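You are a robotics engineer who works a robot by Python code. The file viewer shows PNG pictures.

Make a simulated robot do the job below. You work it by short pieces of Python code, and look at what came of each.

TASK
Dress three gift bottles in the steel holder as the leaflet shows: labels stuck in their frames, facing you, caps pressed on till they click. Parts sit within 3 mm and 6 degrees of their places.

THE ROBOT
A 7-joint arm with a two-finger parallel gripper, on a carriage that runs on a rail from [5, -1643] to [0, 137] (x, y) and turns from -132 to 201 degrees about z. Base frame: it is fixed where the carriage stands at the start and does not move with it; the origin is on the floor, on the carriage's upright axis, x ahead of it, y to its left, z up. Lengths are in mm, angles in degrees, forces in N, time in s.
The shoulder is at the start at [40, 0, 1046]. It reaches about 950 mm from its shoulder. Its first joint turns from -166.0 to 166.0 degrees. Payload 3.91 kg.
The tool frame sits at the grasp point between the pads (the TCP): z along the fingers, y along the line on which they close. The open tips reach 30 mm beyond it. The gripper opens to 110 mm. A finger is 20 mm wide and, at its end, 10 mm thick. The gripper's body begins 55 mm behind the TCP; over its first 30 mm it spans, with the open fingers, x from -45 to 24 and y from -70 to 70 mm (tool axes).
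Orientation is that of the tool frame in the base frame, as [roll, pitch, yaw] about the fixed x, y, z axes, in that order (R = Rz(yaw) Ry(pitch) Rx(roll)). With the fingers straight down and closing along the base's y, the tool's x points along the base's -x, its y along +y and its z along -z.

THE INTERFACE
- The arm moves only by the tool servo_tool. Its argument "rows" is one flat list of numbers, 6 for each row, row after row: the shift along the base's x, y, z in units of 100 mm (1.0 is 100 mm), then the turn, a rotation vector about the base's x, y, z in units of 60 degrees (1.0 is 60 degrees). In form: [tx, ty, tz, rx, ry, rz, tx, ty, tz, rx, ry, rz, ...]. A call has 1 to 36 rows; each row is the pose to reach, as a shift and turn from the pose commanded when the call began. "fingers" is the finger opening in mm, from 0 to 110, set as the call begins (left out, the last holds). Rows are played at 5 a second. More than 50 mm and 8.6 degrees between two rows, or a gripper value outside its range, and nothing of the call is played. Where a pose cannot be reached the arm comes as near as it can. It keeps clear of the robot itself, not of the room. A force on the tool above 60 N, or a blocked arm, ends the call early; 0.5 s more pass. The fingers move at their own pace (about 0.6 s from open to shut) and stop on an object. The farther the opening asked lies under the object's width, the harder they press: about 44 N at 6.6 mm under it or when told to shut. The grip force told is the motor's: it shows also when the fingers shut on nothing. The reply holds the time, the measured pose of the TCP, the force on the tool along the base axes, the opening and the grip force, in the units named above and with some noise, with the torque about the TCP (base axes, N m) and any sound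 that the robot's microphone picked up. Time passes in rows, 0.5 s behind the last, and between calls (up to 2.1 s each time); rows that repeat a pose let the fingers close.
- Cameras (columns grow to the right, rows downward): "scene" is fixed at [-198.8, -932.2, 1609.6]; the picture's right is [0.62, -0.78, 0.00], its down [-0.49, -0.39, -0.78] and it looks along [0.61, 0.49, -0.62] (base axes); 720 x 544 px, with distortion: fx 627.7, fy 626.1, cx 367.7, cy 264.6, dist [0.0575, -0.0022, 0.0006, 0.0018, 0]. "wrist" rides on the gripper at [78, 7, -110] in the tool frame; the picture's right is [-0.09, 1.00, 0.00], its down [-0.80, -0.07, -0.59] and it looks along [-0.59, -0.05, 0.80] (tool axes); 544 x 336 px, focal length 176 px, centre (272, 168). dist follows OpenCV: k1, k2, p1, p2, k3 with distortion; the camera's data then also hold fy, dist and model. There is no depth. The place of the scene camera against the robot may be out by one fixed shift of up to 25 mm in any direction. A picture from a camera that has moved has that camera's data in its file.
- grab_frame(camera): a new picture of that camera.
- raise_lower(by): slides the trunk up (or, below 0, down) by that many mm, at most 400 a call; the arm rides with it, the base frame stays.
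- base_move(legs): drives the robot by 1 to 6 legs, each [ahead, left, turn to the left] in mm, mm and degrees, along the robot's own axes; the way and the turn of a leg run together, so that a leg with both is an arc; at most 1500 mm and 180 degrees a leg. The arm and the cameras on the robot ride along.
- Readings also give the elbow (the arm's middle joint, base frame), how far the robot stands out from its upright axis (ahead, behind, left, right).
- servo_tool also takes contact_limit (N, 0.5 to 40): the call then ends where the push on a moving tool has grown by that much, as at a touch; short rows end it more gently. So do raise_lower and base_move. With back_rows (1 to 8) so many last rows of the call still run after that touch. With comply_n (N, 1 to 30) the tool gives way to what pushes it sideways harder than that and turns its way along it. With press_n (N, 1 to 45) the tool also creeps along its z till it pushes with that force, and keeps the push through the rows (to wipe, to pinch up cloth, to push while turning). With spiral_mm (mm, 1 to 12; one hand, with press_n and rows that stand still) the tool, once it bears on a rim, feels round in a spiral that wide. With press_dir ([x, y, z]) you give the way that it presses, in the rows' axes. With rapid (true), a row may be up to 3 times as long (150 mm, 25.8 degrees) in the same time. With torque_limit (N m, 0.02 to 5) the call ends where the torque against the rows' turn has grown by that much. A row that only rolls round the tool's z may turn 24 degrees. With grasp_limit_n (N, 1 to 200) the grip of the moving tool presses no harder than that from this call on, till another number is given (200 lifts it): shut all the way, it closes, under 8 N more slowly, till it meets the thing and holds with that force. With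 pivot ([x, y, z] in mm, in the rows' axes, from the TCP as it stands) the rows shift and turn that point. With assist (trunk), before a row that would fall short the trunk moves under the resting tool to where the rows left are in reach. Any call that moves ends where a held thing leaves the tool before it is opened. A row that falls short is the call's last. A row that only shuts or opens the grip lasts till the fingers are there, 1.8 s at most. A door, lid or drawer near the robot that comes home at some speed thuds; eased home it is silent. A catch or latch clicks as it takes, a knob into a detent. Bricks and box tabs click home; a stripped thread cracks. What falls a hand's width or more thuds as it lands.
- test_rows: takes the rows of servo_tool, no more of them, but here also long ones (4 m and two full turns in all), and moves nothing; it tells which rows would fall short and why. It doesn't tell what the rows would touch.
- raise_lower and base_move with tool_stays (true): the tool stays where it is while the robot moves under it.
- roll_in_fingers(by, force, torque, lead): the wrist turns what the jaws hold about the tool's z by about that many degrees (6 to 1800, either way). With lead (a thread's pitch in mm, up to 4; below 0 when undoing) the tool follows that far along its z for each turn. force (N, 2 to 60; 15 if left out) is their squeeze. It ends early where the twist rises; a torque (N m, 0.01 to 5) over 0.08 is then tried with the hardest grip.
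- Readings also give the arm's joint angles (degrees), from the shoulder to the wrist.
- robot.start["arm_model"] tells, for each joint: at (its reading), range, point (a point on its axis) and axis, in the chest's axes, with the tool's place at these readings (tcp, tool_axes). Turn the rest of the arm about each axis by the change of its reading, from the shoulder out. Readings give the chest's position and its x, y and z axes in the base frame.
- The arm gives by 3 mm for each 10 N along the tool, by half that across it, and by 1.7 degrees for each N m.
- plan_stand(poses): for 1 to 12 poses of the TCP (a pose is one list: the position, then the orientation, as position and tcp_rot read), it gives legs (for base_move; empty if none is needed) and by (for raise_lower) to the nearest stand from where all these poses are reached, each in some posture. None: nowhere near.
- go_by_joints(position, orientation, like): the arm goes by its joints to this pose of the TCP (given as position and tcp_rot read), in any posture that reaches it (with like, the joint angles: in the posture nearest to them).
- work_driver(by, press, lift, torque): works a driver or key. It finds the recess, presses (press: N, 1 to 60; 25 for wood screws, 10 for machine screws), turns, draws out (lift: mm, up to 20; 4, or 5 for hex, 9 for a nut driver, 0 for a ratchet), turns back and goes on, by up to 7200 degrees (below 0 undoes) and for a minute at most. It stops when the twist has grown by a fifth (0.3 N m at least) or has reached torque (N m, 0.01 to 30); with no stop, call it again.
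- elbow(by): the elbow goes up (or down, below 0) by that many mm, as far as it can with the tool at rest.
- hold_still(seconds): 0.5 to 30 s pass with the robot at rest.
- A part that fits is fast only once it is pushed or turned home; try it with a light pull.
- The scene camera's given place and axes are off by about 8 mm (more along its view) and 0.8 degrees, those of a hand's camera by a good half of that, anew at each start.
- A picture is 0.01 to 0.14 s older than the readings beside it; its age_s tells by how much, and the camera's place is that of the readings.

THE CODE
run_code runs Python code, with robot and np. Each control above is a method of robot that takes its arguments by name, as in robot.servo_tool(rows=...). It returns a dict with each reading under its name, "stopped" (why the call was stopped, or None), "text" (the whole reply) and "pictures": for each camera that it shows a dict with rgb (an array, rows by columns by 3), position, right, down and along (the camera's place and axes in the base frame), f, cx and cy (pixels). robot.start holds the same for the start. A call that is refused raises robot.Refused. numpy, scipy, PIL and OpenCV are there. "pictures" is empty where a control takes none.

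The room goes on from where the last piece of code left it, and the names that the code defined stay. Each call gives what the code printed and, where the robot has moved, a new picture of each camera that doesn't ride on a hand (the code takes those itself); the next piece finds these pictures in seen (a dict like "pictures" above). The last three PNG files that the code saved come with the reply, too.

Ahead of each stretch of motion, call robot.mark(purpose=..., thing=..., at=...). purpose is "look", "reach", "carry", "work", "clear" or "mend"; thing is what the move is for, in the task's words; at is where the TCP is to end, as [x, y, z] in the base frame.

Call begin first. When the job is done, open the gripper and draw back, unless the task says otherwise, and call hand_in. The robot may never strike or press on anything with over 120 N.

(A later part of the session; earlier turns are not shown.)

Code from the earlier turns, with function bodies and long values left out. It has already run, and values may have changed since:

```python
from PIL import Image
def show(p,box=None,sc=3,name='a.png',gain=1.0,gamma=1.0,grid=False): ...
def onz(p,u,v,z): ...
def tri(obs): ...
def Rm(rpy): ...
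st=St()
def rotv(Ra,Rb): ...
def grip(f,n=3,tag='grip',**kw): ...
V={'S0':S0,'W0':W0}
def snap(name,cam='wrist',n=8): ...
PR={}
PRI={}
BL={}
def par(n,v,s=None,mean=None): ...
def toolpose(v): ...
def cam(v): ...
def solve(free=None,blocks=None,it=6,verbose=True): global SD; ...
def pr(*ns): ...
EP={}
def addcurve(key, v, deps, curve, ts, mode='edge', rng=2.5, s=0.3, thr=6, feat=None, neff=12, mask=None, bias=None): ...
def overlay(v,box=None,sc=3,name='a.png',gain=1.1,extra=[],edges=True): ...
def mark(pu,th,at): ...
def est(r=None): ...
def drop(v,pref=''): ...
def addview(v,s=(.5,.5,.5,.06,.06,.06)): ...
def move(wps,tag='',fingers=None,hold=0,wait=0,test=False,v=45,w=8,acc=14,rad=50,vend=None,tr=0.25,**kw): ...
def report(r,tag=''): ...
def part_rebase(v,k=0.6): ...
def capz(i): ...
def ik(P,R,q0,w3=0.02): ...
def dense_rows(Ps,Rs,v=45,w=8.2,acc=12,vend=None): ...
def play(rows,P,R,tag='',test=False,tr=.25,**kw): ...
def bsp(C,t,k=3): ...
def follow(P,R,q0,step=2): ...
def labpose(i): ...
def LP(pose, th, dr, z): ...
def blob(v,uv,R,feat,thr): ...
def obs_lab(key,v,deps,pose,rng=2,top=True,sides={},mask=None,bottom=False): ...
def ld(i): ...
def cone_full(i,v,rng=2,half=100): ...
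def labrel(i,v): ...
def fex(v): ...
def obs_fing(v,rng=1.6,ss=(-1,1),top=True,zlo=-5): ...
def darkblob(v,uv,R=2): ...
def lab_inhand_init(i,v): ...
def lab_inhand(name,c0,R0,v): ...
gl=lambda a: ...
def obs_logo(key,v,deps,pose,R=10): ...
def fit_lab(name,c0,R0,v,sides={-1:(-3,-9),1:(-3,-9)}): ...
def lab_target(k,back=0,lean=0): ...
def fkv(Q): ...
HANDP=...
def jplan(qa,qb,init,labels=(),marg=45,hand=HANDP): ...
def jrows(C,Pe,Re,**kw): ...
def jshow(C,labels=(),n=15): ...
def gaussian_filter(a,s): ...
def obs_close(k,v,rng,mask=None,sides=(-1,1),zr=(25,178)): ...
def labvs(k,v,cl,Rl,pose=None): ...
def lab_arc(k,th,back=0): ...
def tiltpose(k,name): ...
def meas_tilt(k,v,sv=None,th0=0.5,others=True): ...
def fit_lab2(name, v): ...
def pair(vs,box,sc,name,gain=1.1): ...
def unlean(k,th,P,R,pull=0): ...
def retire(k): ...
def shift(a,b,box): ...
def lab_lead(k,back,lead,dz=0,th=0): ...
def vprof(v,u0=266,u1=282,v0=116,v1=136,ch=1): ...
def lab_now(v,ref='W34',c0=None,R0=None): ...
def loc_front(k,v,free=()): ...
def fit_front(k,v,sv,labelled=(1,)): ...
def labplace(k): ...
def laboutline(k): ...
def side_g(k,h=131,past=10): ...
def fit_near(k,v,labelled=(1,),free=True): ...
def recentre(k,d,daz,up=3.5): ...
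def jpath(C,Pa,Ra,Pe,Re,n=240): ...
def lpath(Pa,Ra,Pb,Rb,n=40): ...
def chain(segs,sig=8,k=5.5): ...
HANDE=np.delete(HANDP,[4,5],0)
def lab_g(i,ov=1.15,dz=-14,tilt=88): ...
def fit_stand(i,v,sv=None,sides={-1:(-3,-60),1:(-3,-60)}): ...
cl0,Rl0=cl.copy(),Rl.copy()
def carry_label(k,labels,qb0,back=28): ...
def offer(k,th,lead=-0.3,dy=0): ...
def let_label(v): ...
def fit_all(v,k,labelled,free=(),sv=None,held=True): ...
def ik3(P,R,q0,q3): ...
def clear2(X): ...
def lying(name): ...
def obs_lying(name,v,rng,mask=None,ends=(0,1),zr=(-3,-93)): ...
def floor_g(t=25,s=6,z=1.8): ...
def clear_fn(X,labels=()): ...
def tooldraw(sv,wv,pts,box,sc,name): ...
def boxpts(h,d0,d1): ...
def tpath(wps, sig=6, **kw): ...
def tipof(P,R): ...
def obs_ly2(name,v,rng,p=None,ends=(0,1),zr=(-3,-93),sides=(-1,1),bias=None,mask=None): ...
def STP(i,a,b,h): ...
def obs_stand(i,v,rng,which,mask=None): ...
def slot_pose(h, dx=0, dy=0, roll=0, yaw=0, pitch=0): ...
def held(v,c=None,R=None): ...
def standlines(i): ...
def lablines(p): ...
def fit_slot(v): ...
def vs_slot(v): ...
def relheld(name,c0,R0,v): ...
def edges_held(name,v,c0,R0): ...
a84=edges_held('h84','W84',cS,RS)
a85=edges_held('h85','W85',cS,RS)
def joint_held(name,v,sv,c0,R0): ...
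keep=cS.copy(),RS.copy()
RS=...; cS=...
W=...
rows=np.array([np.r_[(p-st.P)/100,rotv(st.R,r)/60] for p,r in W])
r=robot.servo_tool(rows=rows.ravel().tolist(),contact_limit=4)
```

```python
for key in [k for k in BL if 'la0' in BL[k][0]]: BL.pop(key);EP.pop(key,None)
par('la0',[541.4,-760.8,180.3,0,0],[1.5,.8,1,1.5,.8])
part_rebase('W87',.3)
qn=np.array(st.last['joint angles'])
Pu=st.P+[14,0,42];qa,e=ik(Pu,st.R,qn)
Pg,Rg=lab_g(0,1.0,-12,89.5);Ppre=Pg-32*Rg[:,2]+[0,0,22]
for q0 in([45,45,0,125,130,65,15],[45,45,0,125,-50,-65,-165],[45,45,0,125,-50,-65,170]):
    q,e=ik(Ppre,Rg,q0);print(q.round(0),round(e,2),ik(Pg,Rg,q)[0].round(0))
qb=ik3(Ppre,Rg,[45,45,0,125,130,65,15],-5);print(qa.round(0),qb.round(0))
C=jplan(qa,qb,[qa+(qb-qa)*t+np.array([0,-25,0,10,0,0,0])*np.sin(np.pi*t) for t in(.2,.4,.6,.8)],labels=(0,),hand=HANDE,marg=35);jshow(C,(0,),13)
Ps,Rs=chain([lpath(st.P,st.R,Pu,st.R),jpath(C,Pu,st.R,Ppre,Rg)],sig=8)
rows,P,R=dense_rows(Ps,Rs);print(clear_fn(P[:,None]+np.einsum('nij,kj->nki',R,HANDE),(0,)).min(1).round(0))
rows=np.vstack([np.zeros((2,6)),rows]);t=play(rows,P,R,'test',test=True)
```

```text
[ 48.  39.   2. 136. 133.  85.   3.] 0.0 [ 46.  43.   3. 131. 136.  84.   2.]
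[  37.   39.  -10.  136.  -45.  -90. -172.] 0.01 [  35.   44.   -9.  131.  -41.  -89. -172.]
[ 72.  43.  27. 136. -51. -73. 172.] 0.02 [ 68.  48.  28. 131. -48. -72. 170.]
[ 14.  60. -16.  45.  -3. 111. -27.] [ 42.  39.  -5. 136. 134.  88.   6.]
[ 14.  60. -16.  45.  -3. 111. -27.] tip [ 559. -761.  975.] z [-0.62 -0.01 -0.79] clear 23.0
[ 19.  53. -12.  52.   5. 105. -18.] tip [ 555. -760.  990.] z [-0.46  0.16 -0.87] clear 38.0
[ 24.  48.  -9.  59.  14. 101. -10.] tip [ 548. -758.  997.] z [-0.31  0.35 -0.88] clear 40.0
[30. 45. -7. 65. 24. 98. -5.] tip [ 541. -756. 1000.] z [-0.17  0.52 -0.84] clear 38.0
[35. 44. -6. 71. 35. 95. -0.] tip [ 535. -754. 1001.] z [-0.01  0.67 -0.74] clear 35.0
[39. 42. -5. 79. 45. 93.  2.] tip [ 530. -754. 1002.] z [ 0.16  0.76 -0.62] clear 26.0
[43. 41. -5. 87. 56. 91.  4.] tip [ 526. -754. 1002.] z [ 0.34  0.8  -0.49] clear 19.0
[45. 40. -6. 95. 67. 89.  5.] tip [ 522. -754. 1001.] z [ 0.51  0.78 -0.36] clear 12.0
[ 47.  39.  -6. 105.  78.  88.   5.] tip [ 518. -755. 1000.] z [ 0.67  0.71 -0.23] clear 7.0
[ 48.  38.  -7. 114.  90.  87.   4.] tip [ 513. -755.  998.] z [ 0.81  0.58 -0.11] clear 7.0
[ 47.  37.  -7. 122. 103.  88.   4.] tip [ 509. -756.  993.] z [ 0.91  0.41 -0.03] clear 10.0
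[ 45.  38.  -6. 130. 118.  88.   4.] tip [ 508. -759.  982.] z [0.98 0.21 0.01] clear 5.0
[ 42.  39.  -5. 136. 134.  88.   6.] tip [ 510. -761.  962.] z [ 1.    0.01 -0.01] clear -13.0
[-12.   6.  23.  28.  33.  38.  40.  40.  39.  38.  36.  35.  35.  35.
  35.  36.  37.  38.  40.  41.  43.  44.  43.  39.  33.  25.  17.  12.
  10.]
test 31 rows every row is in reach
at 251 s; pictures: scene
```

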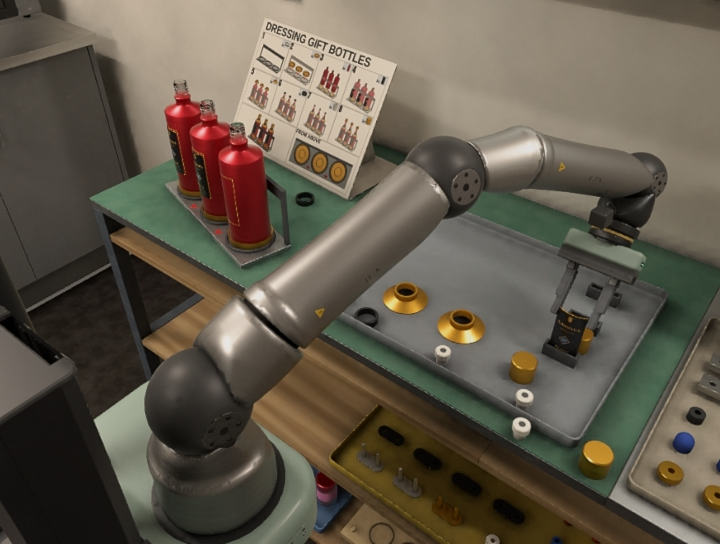

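```python
c=cam('W61')
for uv in [(386,146),(453,143),(470,140),(500,140)]: print(onz(c,*uv,857).round(0))
print('top',tri([(cam('W61'),478,38),(cam('W71'),540,29)]) if False else '')
Q=bsp(C,np.linspace(0,1,13));Pq,Rq,pts=fkv(Q);print('elbow',pts[3].round(0).tolist());print('wrist',pts[5].round(0).tolist());print('cam',(Pq+Rq@np.array([100,0,-120])).round(0).tolist())
show(V['W68'],None,2.5,'a.png')
```

```text
[ 735. -953.  857.]
[  730. -1063.   857.]
[  736. -1096.   857.]
[  730. -1139.   857.]
top 
elbow [[375.0, -614.0, 1205.0], [346.0, -632.0, 1246.0], [319.0, -652.0, 1271.0], [297.0, -672.0, 1285.0], [277.0, -689.0, 1293.0], [259.0, -702.0, 1300.0], [243.0, -711.0, 1307.0], [230.0, -716.0, 1313.0], [221.0, -717.0, 1318.0], [216.0, -717.0, 1322.0], [215.0, -714.0, 1324.0], [223.0, -708.0, 1323.0], [239.0, -699.0, 1318.0]]
wrist [[703.0, -760.0, 1160.0], [662.0, -800.0, 1194.0], [621.0, -841.0, 1204.0], [579.0, -880.0, 1196.0], [536.0, -913.0, 1176.0], [490.0, -935.0, 1148.0], [445.0, -943.0, 1117.0], [401.0, -939.0, 1085.0], [359.0, -922.0, 1053.0], [323.0, -893.0, 1024.0], [295.0, -855.0, 1000.0], [278.0, -811.0, 981.0], [275.0, -764.0, 964.0]]
cam [[572.0, -759.0, 1155.0], [538.0, -770.0, 1169.0], [510.0, -779.0, 1172.0], [487.0, -790.0, 1169.0], [467.0, -801.0, 1162.0], [447.0, -810.0, 1152.0], [429.0, -814.0, 1141.0], [410.0, -815.0, 1129.0], [393.0, -811.0, 1117.0], [376.0, -803.0, 1105.0], [363.0, -791.0, 1094.0], [358.0, -777.0, 1080.0], [361.0, -762.0, 1063.0]]
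at 251 s; pictures: a.png
```

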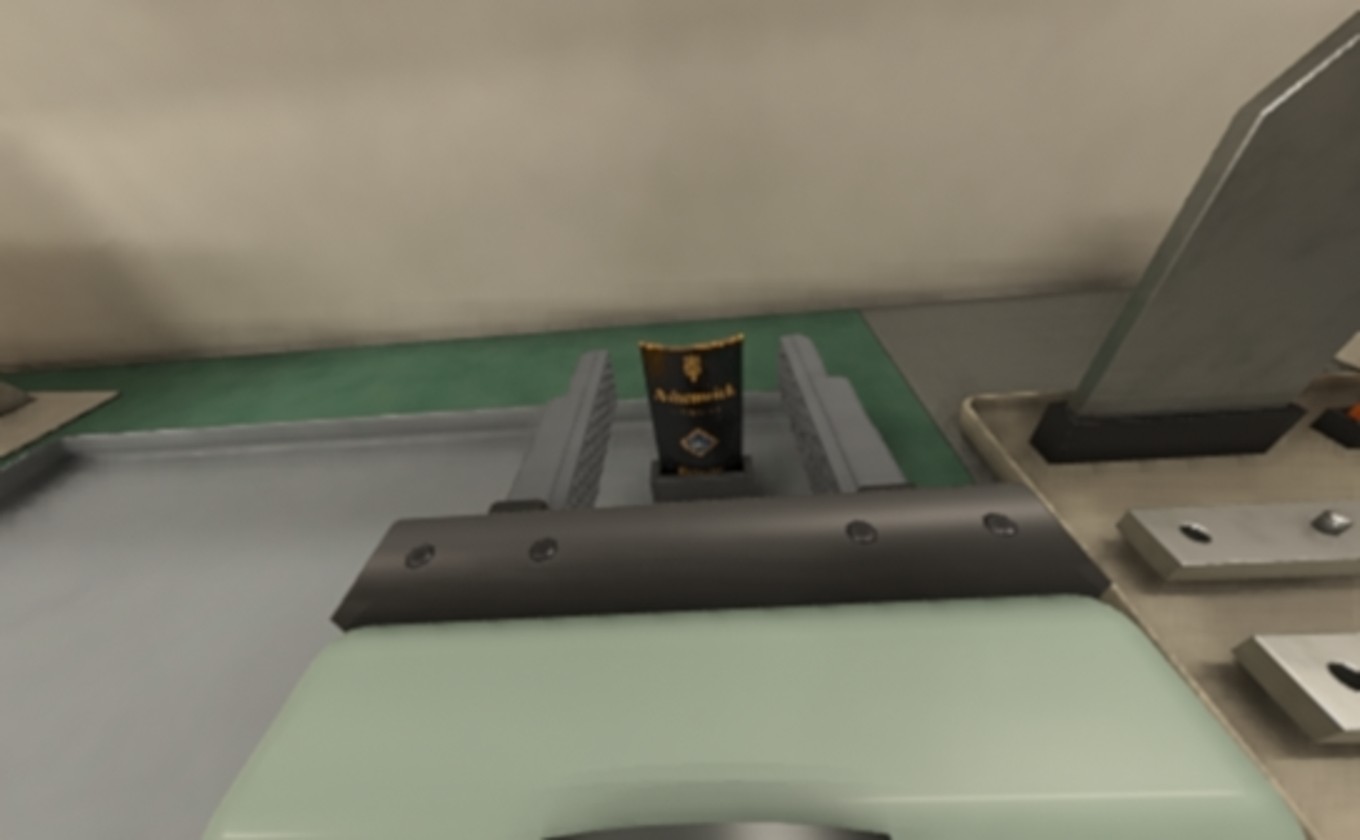

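```python
mark('mend','label',Ppre)
r=play(rows,P,R,'swing',fingers=60)
snap('W88',n=12);addview('W88');snap('S88','scene',n=12)
def fit_stand2(i,v,sv,sides={-1:(-3,-60),1:(-3,-60)}):
    for rng in(3,1.5):
        obs_lab('la%d'%i,v,['la%d'%i,'ztray'],labpose(i),rng,sides=sides);obs_logo('la%d'%i,v,['la%d'%i,'ztray'],labpose(i),R=10)
        solve(free=['v_'+v,'la%d'%i],verbose=False)
    pr('la%d'%i);print((PR['v_'+v]-PRI['v_'+v][0]).round(2));labrel(i,v)
fit_stand2(0,'W88','S88');overlay('W88',(230,90,330,205),10,'a.png');p=labpose(0);overlay('S88',(520,280,620,380),10,'b.png',gain=1.6,extra=lablines(p)[2:])
```

```text
swing t 257.9 [ 480. -762.  963.] d [-0.4 -0.8  0.9] dr [ 0.1  0.1 -0.1] F [-1.0, 0.0, 1.3] M [-0.02, 0.01, 0.0] gap 60.4 gf 0.1 q [49, 38, 3, 136, 133, 84, 3]  
la0 [ 5.4214e+02 -7.5998e+02  1.8008e+02 -1.5000e-01  6.0000e-02] +- [0.73 0.45 0.83 0.58 0.31]
[-0.08 -0.32  0.34 -0.   -0.01 -0.  ]
tip in label frame (x<0 = past the corner) [32.26  2.16 11.37] per finger [np.float64(32.3), np.float64(32.21)] rot [ 0.16 -4.57  0.11]
at 258 s; pictures: scene, a.png, b.png
```

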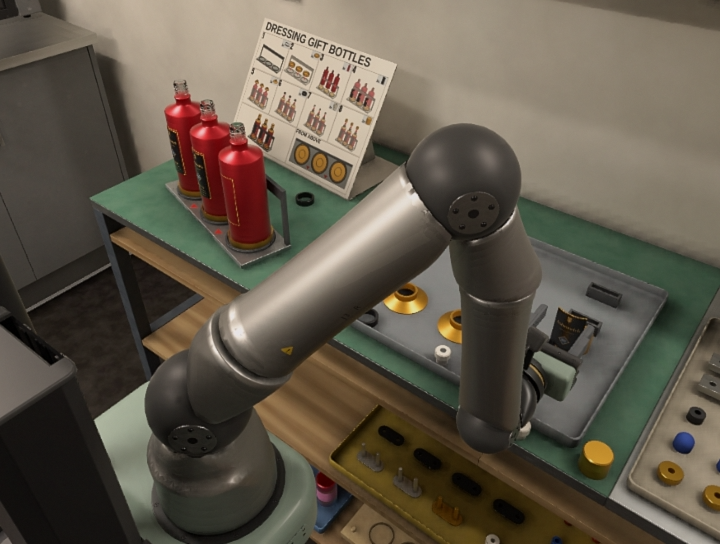

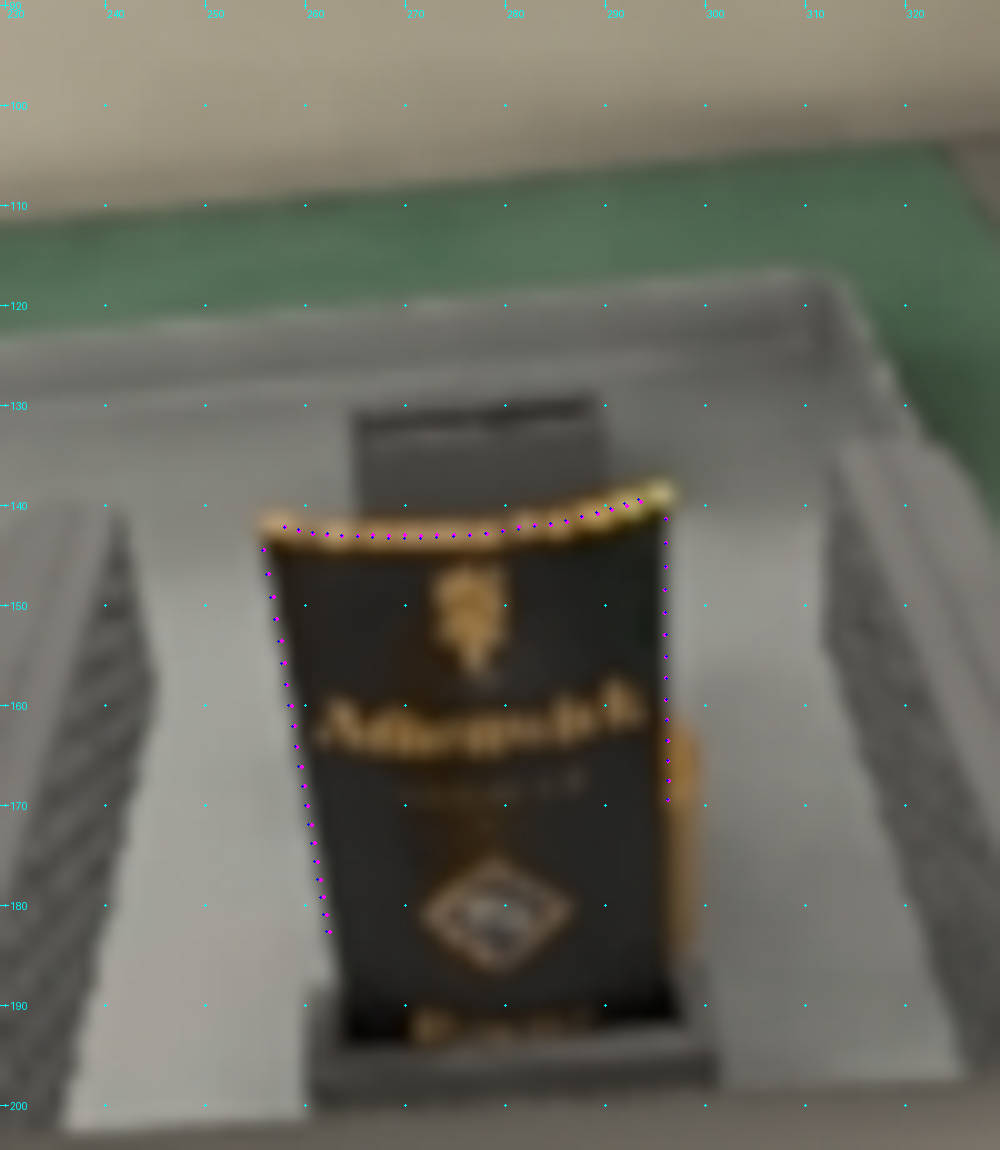

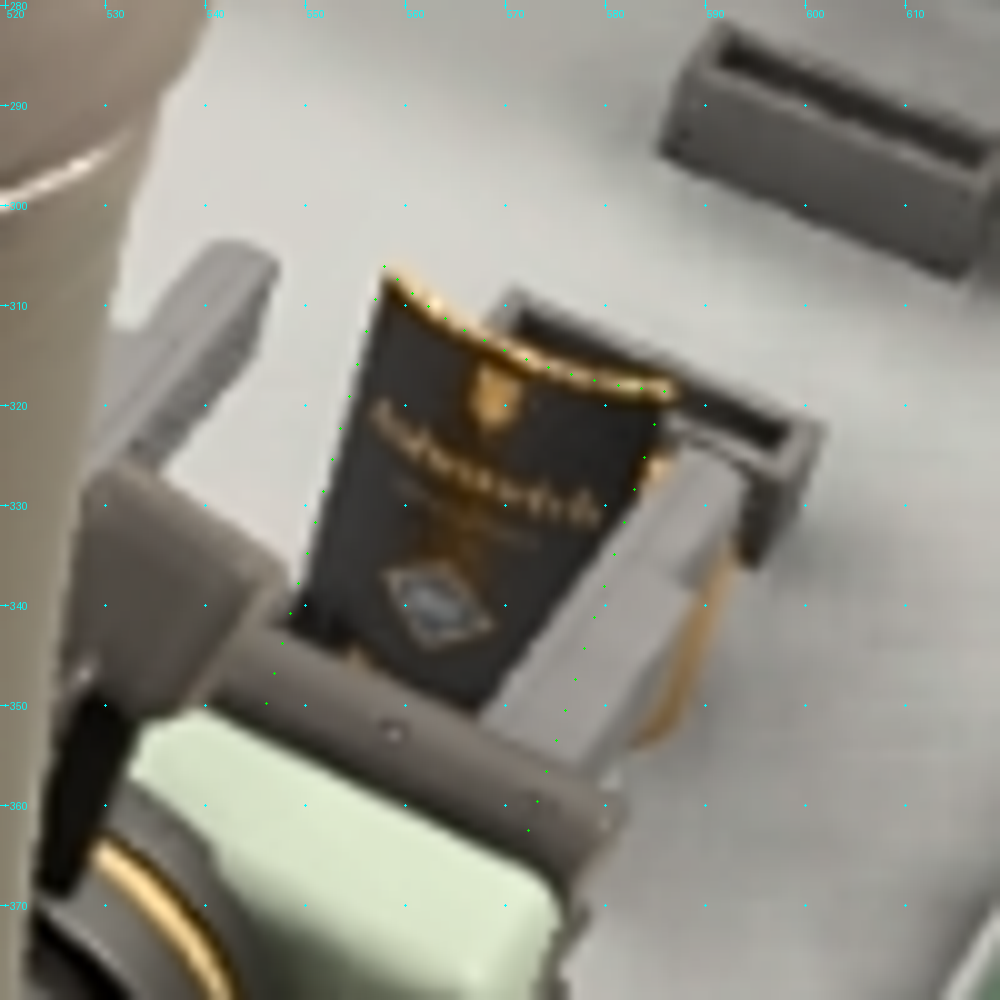

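```python
d=np.abs(V['S75']['rgb'].astype(float)-V['S68']['rgb']*V['S75']['rgb'][60:110,300:340].mean()/V['S68']['rgb'][60:110,300:340].mean())
for a,b in(('S61','S75'),('S68','S75'),('S68','S84'),('S75','S76')):
    try: print(a,b,'L label',shift(a,b,(166,126,184,174)),'L shoulder',shift(a,b,(162,95,196,120)),'M label',shift(a,b,(192,150,212,200)),'M shoulder',shift(a,b,(192,118,226,142)))
    except Exception as e: print(a,b,'x')
for v,k in(('W56',1),('W66',0),('W73',-1),('W52',1),('W45',1),('W65',0),('W72',-1),('W55',1)):
    nm='tl'+v
    if nm not in PR: print(v,'none');continue
    print(v,PR[nm].round(2))
ims=[show(V[v],(235,105,320,175),8,'a.png',gain=1.3) for v in('W55','W56','W65','W66','W72','W73')]
im=Image.new('RGB',(ims[0].width*2,ims[0].height*3))
for i,a in enumerate(ims): im.paste(a,((i%2)*a.width,(i//2)*a.height))
im.save('a.png')
```

```text
S61 S75 L label [0.01 0.01] L shoulder [0. 0.] M label [-0.26  0.44] M shoulder [-0.14 -0.03]
S68 S75 L label [0.01 0.01] L shoulder [0. 0.] M label [ 0.02 -0.01] M shoulder [0.01 0.  ]
S68 S84 L label [ 0.01 -0.01] L shoulder [0. 0.] M label [0.03 0.02] M shoulder [-0.01 -0.  ]
S75 S76 L label [-0.   -0.02] L shoulder [-0.01  0.  ] M label [-0.    0.02] M shoulder [-0.02  0.  ]
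W56 [ 1.43 -0.18  0.03 -0.24 -0.  ]
W66 [ 2.13 -0.19 -0.03  0.35  0.  ]
W73 [ 1.54 -0.06  0.22  0.01  0.02]
W52 [ 1.35 -0.19 -0.38 -0.2  -0.04]
W45 none
W65 [ 1.97 -0.23  0.22  0.38  0.03]
W72 [ 1.59 -0.07  0.26  0.05  0.03]
W55 [ 1.38 -0.24 -0.08 -0.22 -0.02]
at 258 s; pictures: a.png
```

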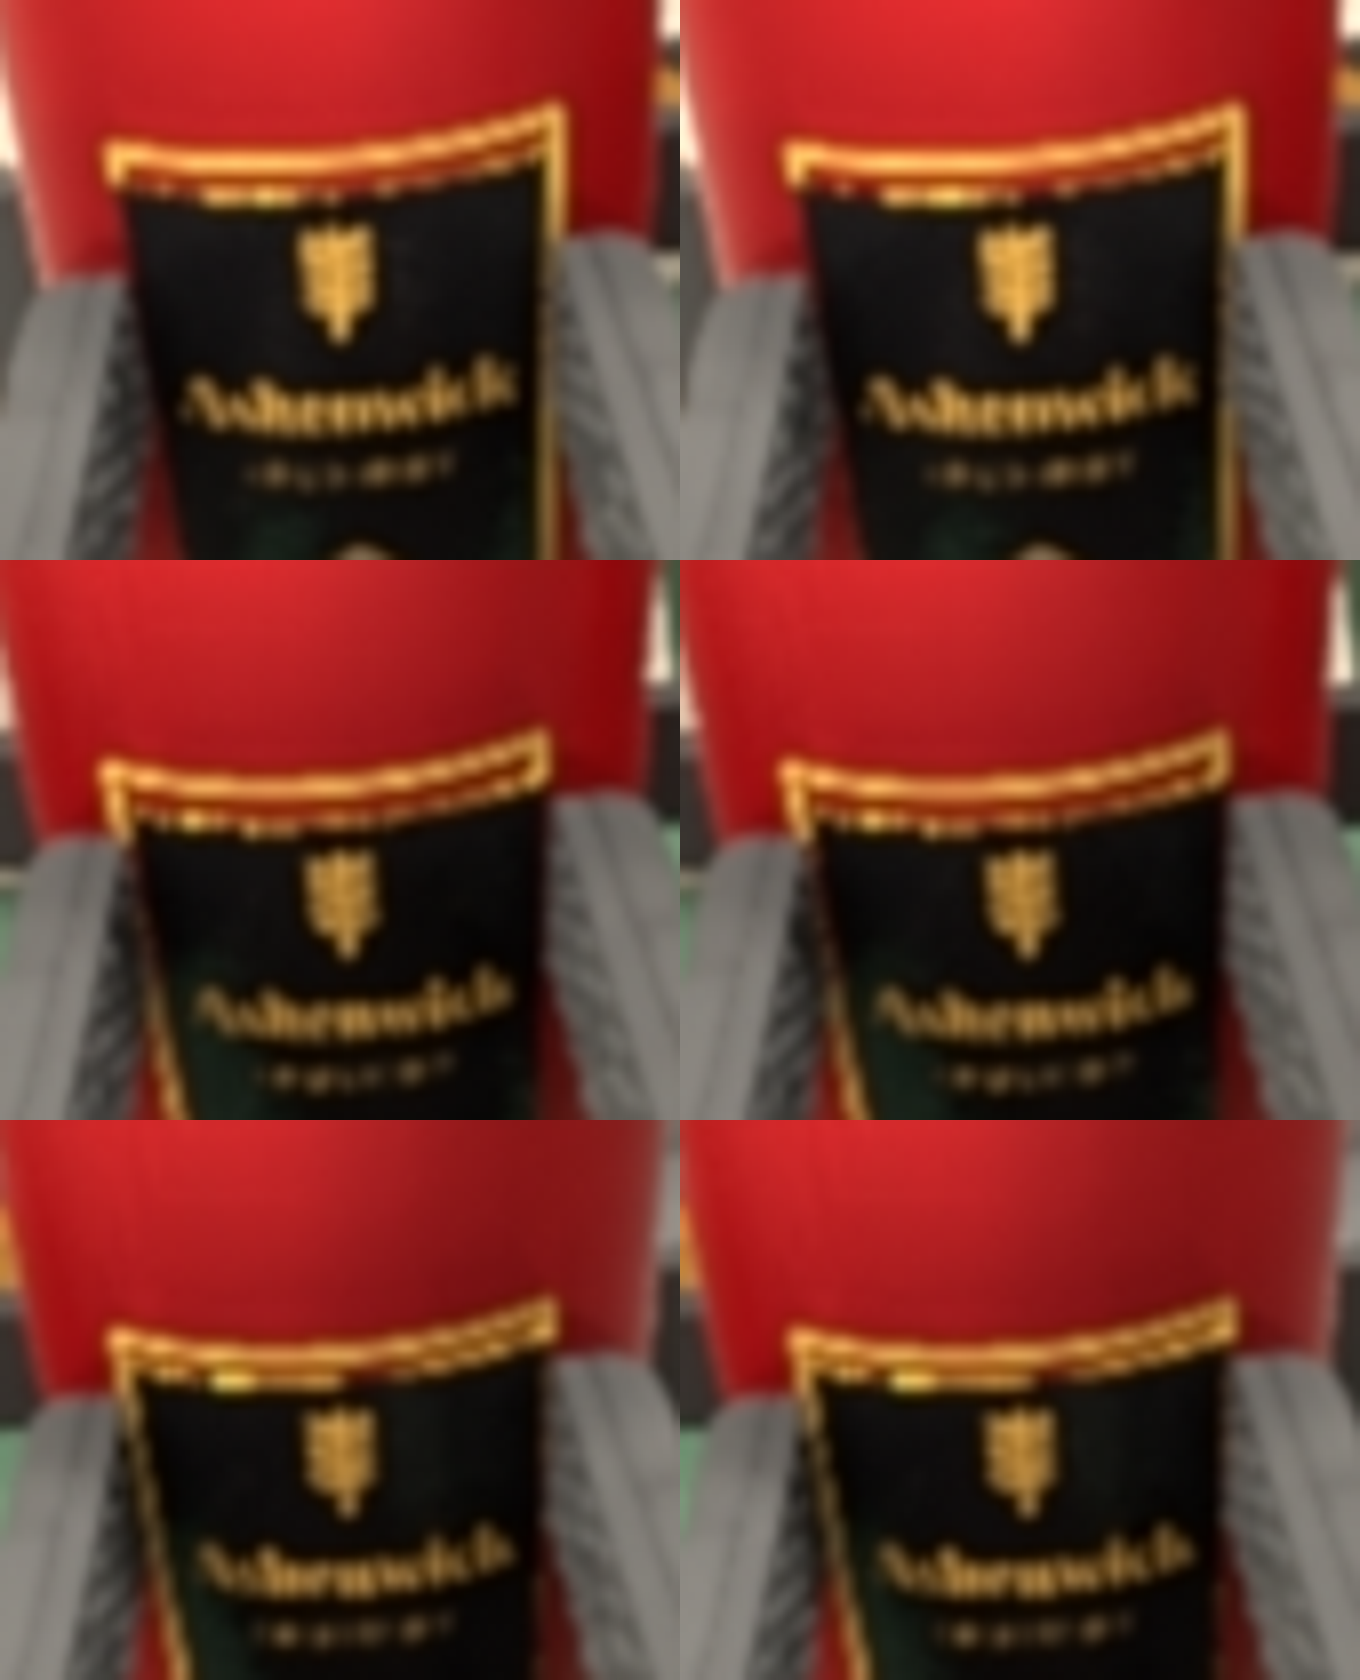

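```python
def fit_stand2(i,v,sv=None,sides={-1:(-3,-60),1:(-3,-60)}):
    for rng in(2.5,1.5):
        obs_lab('la%d'%i,v,['la%d'%i,'ztray'],labpose(i),rng,sides=sides);obs_logo('la%d'%i,v,['la%d'%i,'ztray'],labpose(i),R=10)
        if sv: obs_lab('la%d'%i,sv,['la%d'%i,'ztray'],labpose(i),min(rng,1.5),sides={-1:(-5,-55)});obs_logo('la%d'%i,sv,['la%d'%i,'ztray'],labpose(i),R=8)
        solve(free=[k for k in('v_'+v,'v_W88','la%d'%i)],verbose=False)
    pr('la%d'%i);print((PR['v_'+v]-PRI['v_'+v][0]).round(2));labrel(i,v)
fit_stand2(0,'W88','S88')
part_rebase('W88',0.6)
Pg,Rg=lab_g(0,.85,-11.5,89.5);mark('reach','label',Pg)
r=move([(Pg-10*Rg[:,2]+[0,0,2],Rg),(Pg,Rg)],'at label',v=16,acc=7,rad=8)
snap('W89',n=12);addview('W89');snap('S89','scene');fit_stand2(0,'W89',None,sides={-1:(-2,-50),1:(-2,-50)});overlay('W89',(220,90,340,205),9,'a.png')
```

```text
la0 [ 5.4175e+02 -7.6035e+02  1.8014e+02 -1.9000e-01  1.4000e-01] +- [0.22 0.24 0.75 0.44 0.28]
[-0.22 -0.68  0.21 -0.01 -0.   -0.01]
tip in label frame (x<0 = past the corner) [32.02  2.13 11.22] per finger [np.float64(32.04), np.float64(32.0)] rot [ 0.24 -4.59  0.05]
at label t 259.2 [ 513.1 -760.1  939.6] d [ 0.5  0.3 -0.7] dr [ 0. -0. -0.] F [0.5, 0.2, -0.2] M [0.0, 0.05, 0.02] gap 60.4 gf 0.1 q [47, 43, 5, 131, 136, 83, 2]  
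la0 [ 5.4175e+02 -7.6021e+02  1.7973e+02 -9.0000e-02  2.3000e-01] +- [0.21 0.22 0.66 0.33 0.22]
[ 0.08 -0.44  0.33 -0.   -0.   -0.  ]
tip in label frame (x<0 = past the corner) [ -1.42   0.24 -11.86] per finger [np.float64(-1.28), np.float64(-1.57)] rot [ 0.26 -4.59  0.37]
at 259 s; pictures: scene, a.png
```

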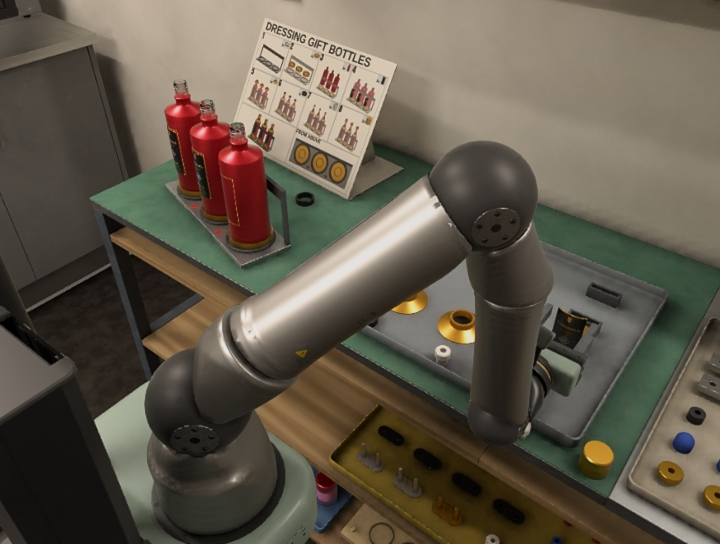

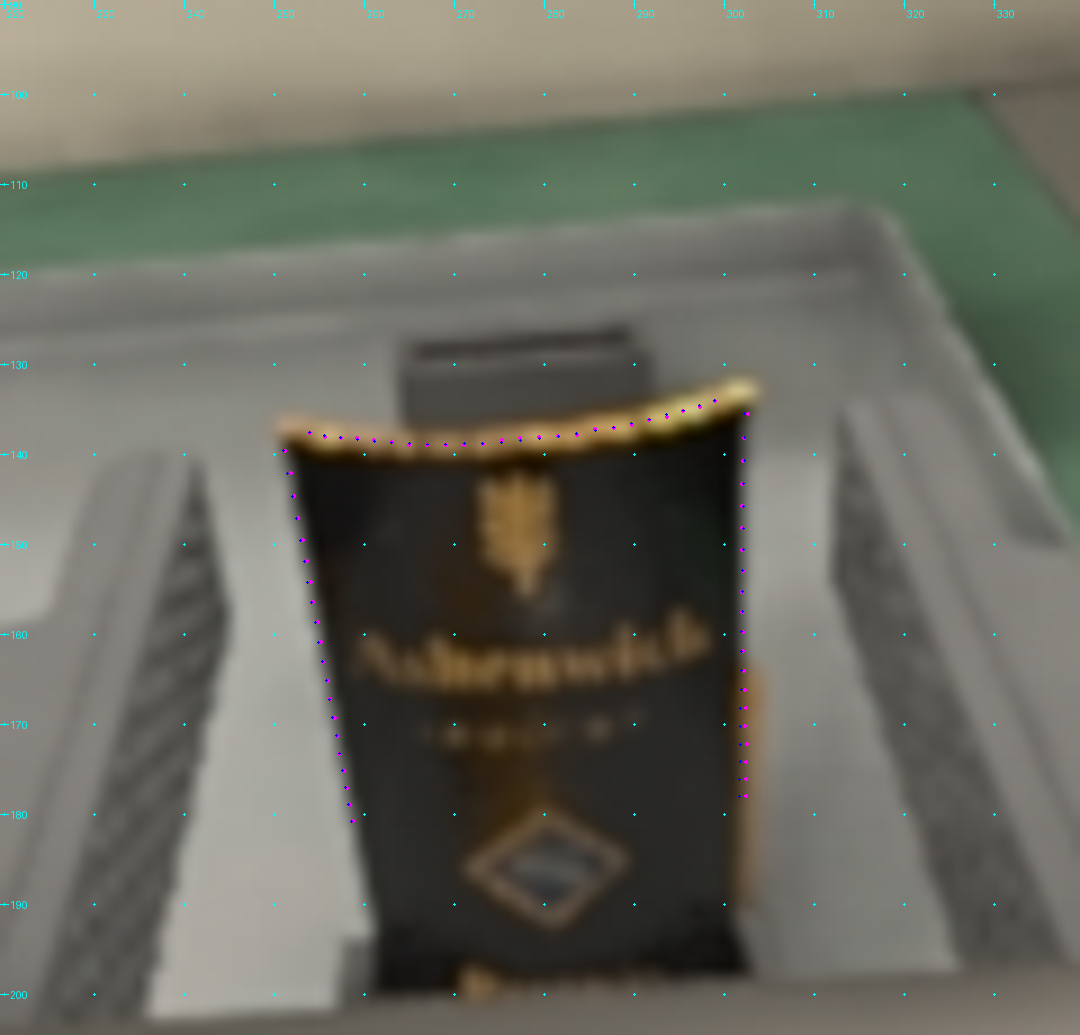

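```python
D=np.array([-.5,0.1,0]);r=robot.servo_tool(rows=(np.r_[D/100,0,0,0].tolist())*3,fingers=30,grasp_limit_n=10);st.P=st.P+D;report(r,'grip')
snap('W90',n=12);addview('W90');snap('S90','scene')
c0,R0=lab_inhand_init(0,'W89')
# the label stands still in its stand, so refit the view against it
fit_stand2(0,'W90',None,sides={-1:(-28,-50)})
c0,R0=lab_inhand_init(0,'W90');cl,Rl=fit_lab('hl90',c0,R0,'W90',sides={-1:(-28,-50)})
print(shift('W89','W90',(258,128,298,195)),cl.round(2),rotv(Rl0,Rl).round(2));overlay('W90',(220,90,340,205),9,'a.png')
qn=np.array(st.last['joint angles']);Pu=st.P+[0,0,48];qa,e=ik(Pu,st.R,qn)
Pe,Re=lab_target(-1,20);qb=ik3(Pe,Re,[-66,37,5,119,82,-85,156],10);print(qa.round(0),qb.round(0))
HANDP[4:6,0]=-85
C=jplan(qa,qb,[[35,15,0,140,120,55,30],[10,-10,0,140,110,0,70],[-30,-5,5,138,100,-45,110],[-62,15,10,130,88,-78,140]],labels=(),hand=HANDP,q4=142,marg=40);jshow(C,(),15)
```

```text
grip t 261.0 [ 513.1 -760.2  939.6] d [ 0.9  0.1 -0.5] dr [0.  0.  0.1] F [0.8, -0.5, -1.0] M [0.0, 0.01, 0.0] gap 45.4 gf 10.4 q [47, 43, 5, 131, 136, 83, 2]  ['mean force: [0.13, 0.19, -0.41]']
la0 [ 5.4173e+02 -7.6023e+02  1.7964e+02 -5.0000e-02  1.7000e-01] +- [0.13 0.14 0.62 0.26 0.2 ]
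[ 0.15 -0.38  0.23 -0.01 -0.   -0.  ]
tip in label frame (x<0 = past the corner) [ -1.5    0.2  -11.94] per finger [np.float64(-1.28), np.float64(-1.71)] rot [ 0.17 -4.55  0.57]
hl90 [-0.01 -0.01  0.   -0.11  0.03 -0.24] +- [0.52 0.18 0.36 0.34 0.55 1.01] tip in label [ -1.49   0.19 -11.94]
[ 0.06 -0.01] [11.93 -0.22 28.41] [-1.22  0.85 -0.14]
[ 47.  35.   5. 133. 136.  79.   6.] [-65.  39.  10. 116.  84. -94. 155.]
[ 47.  35.   5. 133. 136.  79.   6.] tip [ 542. -760.  988.] z [ 1.    0.   -0.01] clear 11.0
[ 40.  23.   2. 138. 132.  65.  15.] tip [ 536. -713. 1008.] z [ 0.98  0.07 -0.19] clear 34.0
[ 33.  13.  -0. 140. 128.  51.  24.] tip [ 528. -665. 1020.] z [ 0.93  0.12 -0.35] clear 49.0
[ 24.   5.  -1. 141. 124.  36.  35.] tip [ 517. -617. 1025.] z [ 0.86  0.13 -0.49] clear 60.0
[ 15.  -1.  -1. 142. 120.  22.  46.] tip [ 505. -570. 1026.] z [ 0.79  0.11 -0.61] clear 69.0
[  5.  -5.   0. 142. 116.   8.  59.] tip [ 490. -522. 1025.] z [ 0.72  0.07 -0.69] clear 75.0
[ -6.  -6.   2. 142. 111.  -4.  73.] tip [ 473. -474. 1023.] z [ 0.68  0.02 -0.73] clear 77.0
[-18.  -6.   4. 142. 107. -17.  87.] tip [ 455. -425. 1021.] z [ 0.67 -0.04 -0.74] clear 75.0
[-29.  -4.   6. 141. 103. -28. 101.] tip [ 436. -377. 1020.] z [ 0.69 -0.09 -0.72] clear 71.0
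[-39.  -1.   8. 140. 100. -39. 114.] tip [ 416. -329. 1021.] z [ 0.74 -0.12 -0.66] clear 66.0
[-48.   4.  10. 139.  97. -50. 125.] tip [ 396. -284. 1020.] z [ 0.81 -0.13 -0.58] clear 60.0
[-56.  11.  12. 136.  94. -60. 135.] tip [ 379. -240. 1019.] z [ 0.87 -0.13 -0.48] clear 51.0
[-61.  19.  13. 132.  91. -71. 142.] tip [ 370. -200. 1017.] z [ 0.92 -0.13 -0.36] clear 40.0
[-64.  28.  12. 126.  88. -82. 149.] tip [ 375. -163. 1012.] z [ 0.97 -0.16 -0.21] clear 30.0
[-65.  39.  10. 116.  84. -94. 155.] tip [ 400. -134. 1006.] z [ 0.97 -0.22 -0.01] clear 8.0
at 261 s; pictures: scene, a.png
```

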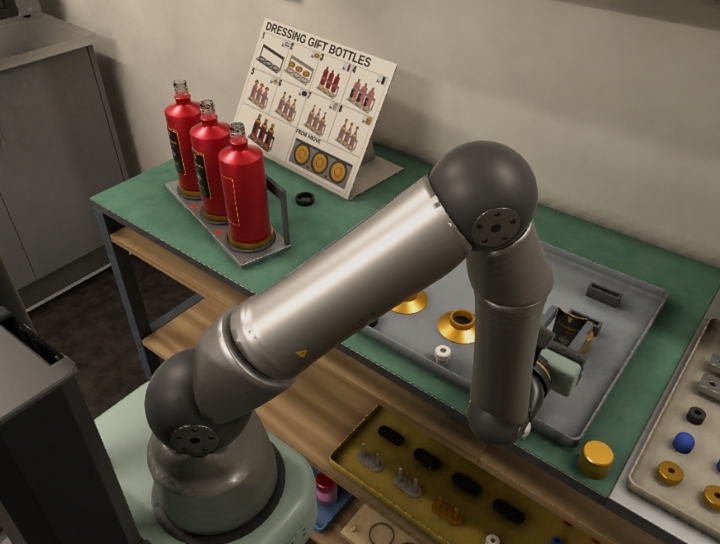

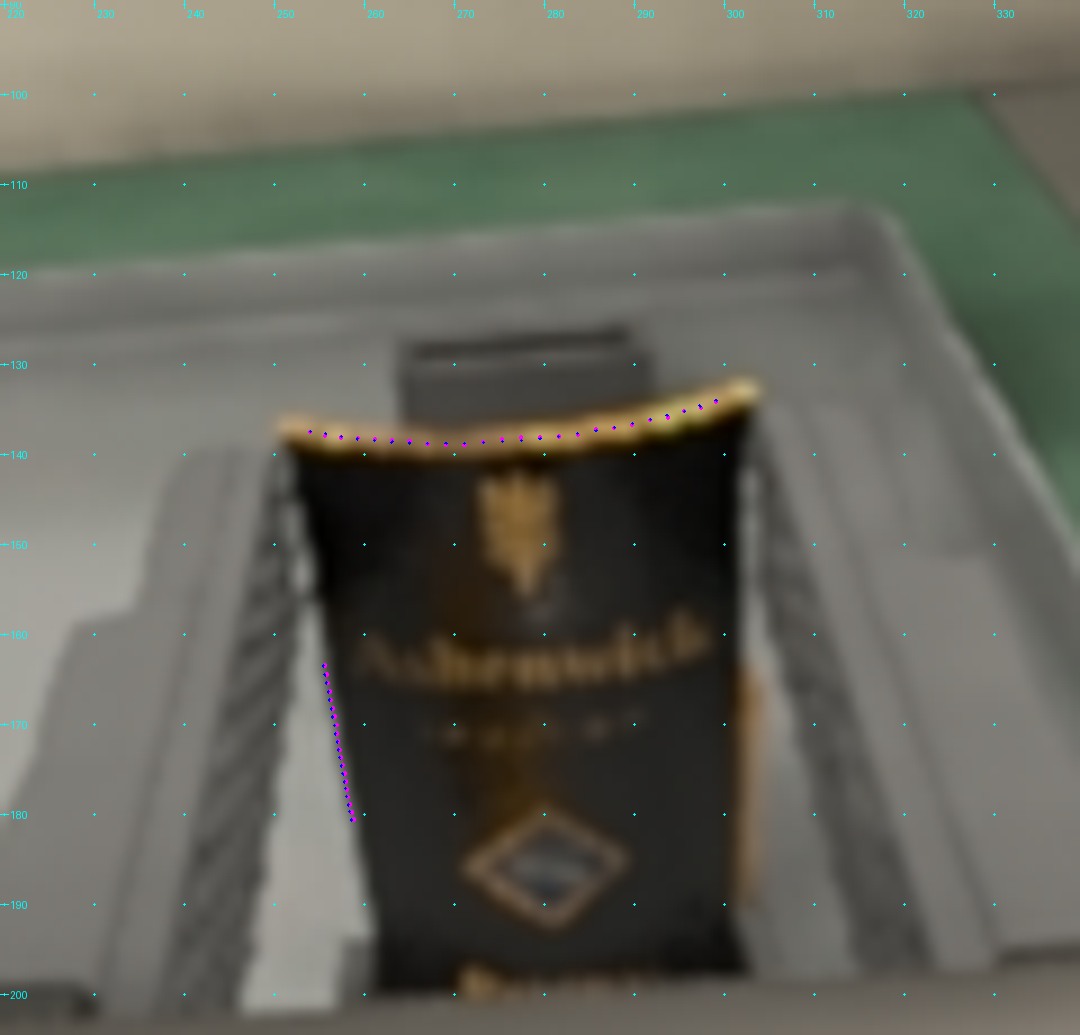

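```python
mark('mend','label',st.P+[-.6,0,0])
D=np.array([-.6,0.,0]);rows=np.array([np.zeros(6),np.zeros(6),np.r_[D/100,0,0,0]])
r=robot.servo_tool(rows=rows.ravel().tolist(),fingers=50);st.P=st.P+D;report(r,'loosen')
snap('W91',n=12);addview('W91');fit_stand2(0,'W91',None,sides={-1:(-28,-50)});print(shift('W89','W91',(258,128,298,195)))
```

```text
loosen t 262.1 [ 511.7 -760.4  939.6] d [ 0.1 -0.2 -0.5] dr [ 0.  0. -0.] F [0.0, -0.6, 0.3] M [0.01, 0.0, 0.01] gap 50.4 gf 0.0 q [47, 43, 5, 131, 136, 83, 2]  
la0 [ 5.4172e+02 -7.6023e+02  1.7966e+02 -2.0000e-02  1.6000e-01] +- [0.11 0.14 0.58 0.22 0.19]
[ 0.14 -0.15  0.31 -0.   -0.   -0.  ]
tip in label frame (x<0 = past the corner) [ -0.13   0.29 -11.87] per finger [np.float64(0.04), np.float64(-0.3)] rot [ 0.16 -4.52  0.45]
[ 0.05 -0.77]
at 262 s; pictures: scene
```

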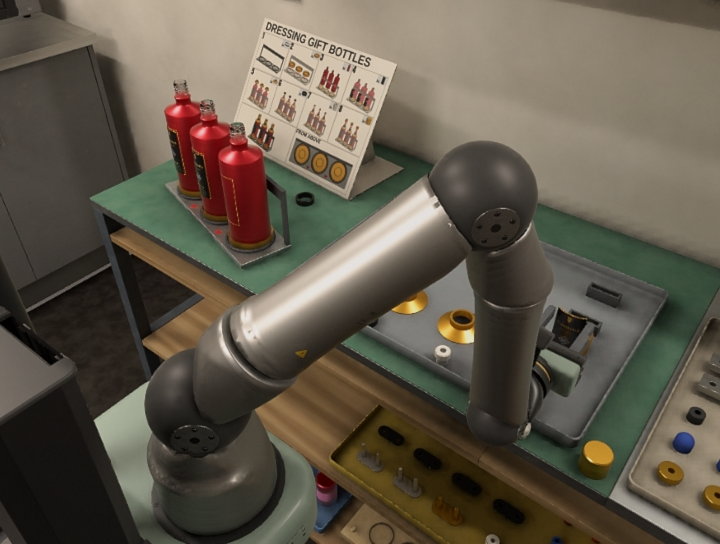

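```python
D=np.array([.8,0.,0]);r=robot.servo_tool(rows=np.r_[D/100,0,0,0].tolist());st.P=st.P+D;report(r,'trim')
snap('W92',n=12);addview('W92');fit_stand2(0,'W92',None,sides={-1:(-28,-50)});print(shift('W89','W92',(258,128,298,195)))
```

```text
trim t 262.6 [ 512.8 -759.4  939.3] d [ 0.4  0.8 -0.8] dr [0.  0.  0.2] F [0.0, -0.4, -0.2] M [0.02, 0.0, -0.03] gap 50.4 gf 0.2 q [47, 43, 5, 131, 136, 83, 2]  
la0 [ 5.4172e+02 -7.6024e+02  1.7971e+02 -1.0000e-02  1.4000e-01] +- [0.09 0.14 0.55 0.2  0.18]
[ 0.25 -0.46  0.35 -0.   -0.   -0.  ]
tip in label frame (x<0 = past the corner) [ -1.28  -0.53 -12.13] per finger [np.float64(-1.06), np.float64(-1.51)] rot [ 0.15 -4.51  0.59]
[ 0.66 -0.32]
at 263 s; pictures: scene
```

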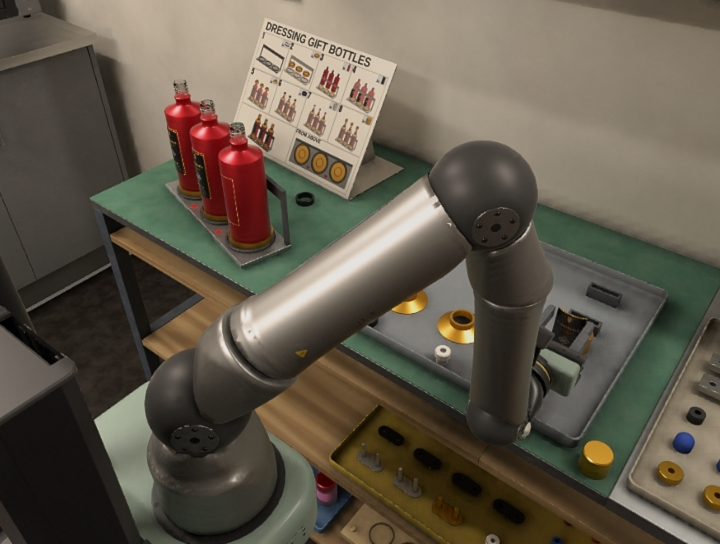

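```python
r=grip(30,2,grasp_limit_n=10)
snap('W93',n=12);addview('W93')
c0,R0=lab_inhand_init(0,'W92');c0[1]=-.1;cl,Rl=fit_lab('hl93',c0,R0,'W93',sides={-1:(-28,-50)})
print(shift('W92','W93',(258,128,298,195)))
part_rebase('W93',.3)
qn=np.array(st.last['joint angles']);Pu=st.P+[0,0,48];qa,e=ik(Pu,st.R,qn)
Pe,Re=lab_target(-1,20);qb=ik3(Pe,Re,[-66,37,5,119,82,-85,156],10)
C=jplan(qa,qb,C[1:-1],labels=(),hand=HANDP,q4=142,marg=40)
Ps,Rs=chain([lpath(st.P,st.R,Pu,st.R),jpath(C,Pu,st.R,Pe,Re)],sig=7)
rows,P,R=dense_rows(Ps,Rs,acc=10,vend=(15,10))
print([(p+r@(cl+Rl@[0,0,-96])).round(0).tolist() for p,r in zip(P[:7],R[:7])]);print(clear_fn(P[:,None]+np.einsum('nij,kj->nki',R,HANDP)).min(1).round(0))
t=play(rows,P,R,'test',test=True)
if 'every row' in t['text'] and len(rows)<=36 and 44<r['finger_gap']<46.5:
    mark('carry','label',P[-1])
    r=play(rows,P,R,'carry')
    snap('W94',n=12);addview('W94');snap('S94','scene');print(r['elbow'])
    fit_all('W94',-1,(0,1),['sb0','sb-1'])
    cl,Rl=fit_lab('hl94',cl,Rl,'W94',sides={})
    labvs(-1,'W94',cl,Rl);overlay('W94',(0,0,360,235),3.8,'a.png',extra=laboutline(1)+laboutline(0))
    print(toolpose('W94')[0].round(1),st.P.round(1))
```

```text
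grip t 263.6 [ 512.9 -760.1  939.4] d [ 0.5  0.2 -0.7] dr [-0.   0.   0.1] F [0.9, -0.2, 0.1] M [0.01, 0.0, 0.01] gap 45.2 gf 11.3 q [47, 43, 5, 131, 136, 83, 2]  ['mean force: [0.46, -0.11, 0.19]']
hl93 [ 0.37 -0.11 -0.17 -0.1   0.02 -0.15] +- [0.52 0.18 0.36 0.34 0.54 1.01] tip in label [ -1.67   0.15 -11.96]
[-0.58  0.37]
[[541.0, -760.0, 862.0], [541.0, -760.0, 879.0], [540.0, -759.0, 900.0], [535.0, -748.0, 910.0], [526.0, -728.0, 920.0], [513.0, -698.0, 931.0], [495.0, -660.0, 943.0]]
[-30. -14.   7.  17.  27.  39.  51.  60.  68.  73.  76.  76.  74.  70.
  66.  61.  55.  42.  36.  26.  18.  13.  10.   8.]
test 24 rows every row is in reach
carry t 269.7 [ 371.  -128.2 1005.8] d [-0.3 -0.5 -0.3] dr [-0.  -0.2  0. ] F [-1.0, 0.1, 0.1] M [-0.03, 0.01, 0.01] gap 45.2 gf 12.1 q [-52, 42, 26, 116, 78, -103, 153]  
[201.5, -289.0, 1304.6]
{'sb0': [0.59, 0.62, 165.12], 'sb-1': [1.83, -1.01, 166.23]} [ 0.6  -0.69 -0.06  0.04 -0.01 -0.06]
hl94 [-0.03 -0.   -0.02  0.    0.7  -0.03] +- [0.54 0.22 0.37 0.38 0.54 1.12] tip in label [ -1.74   0.15 -11.96]
label vs place: top [20.17  0.92 -0.25] bottom [18.62  0.82 -0.23] rot [-0.06  0.93 -0.05]
[ 371.6 -128.9 1005.7] [ 371.2 -127.8 1006. ]
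at 270 s; pictures: scene, a.png
```

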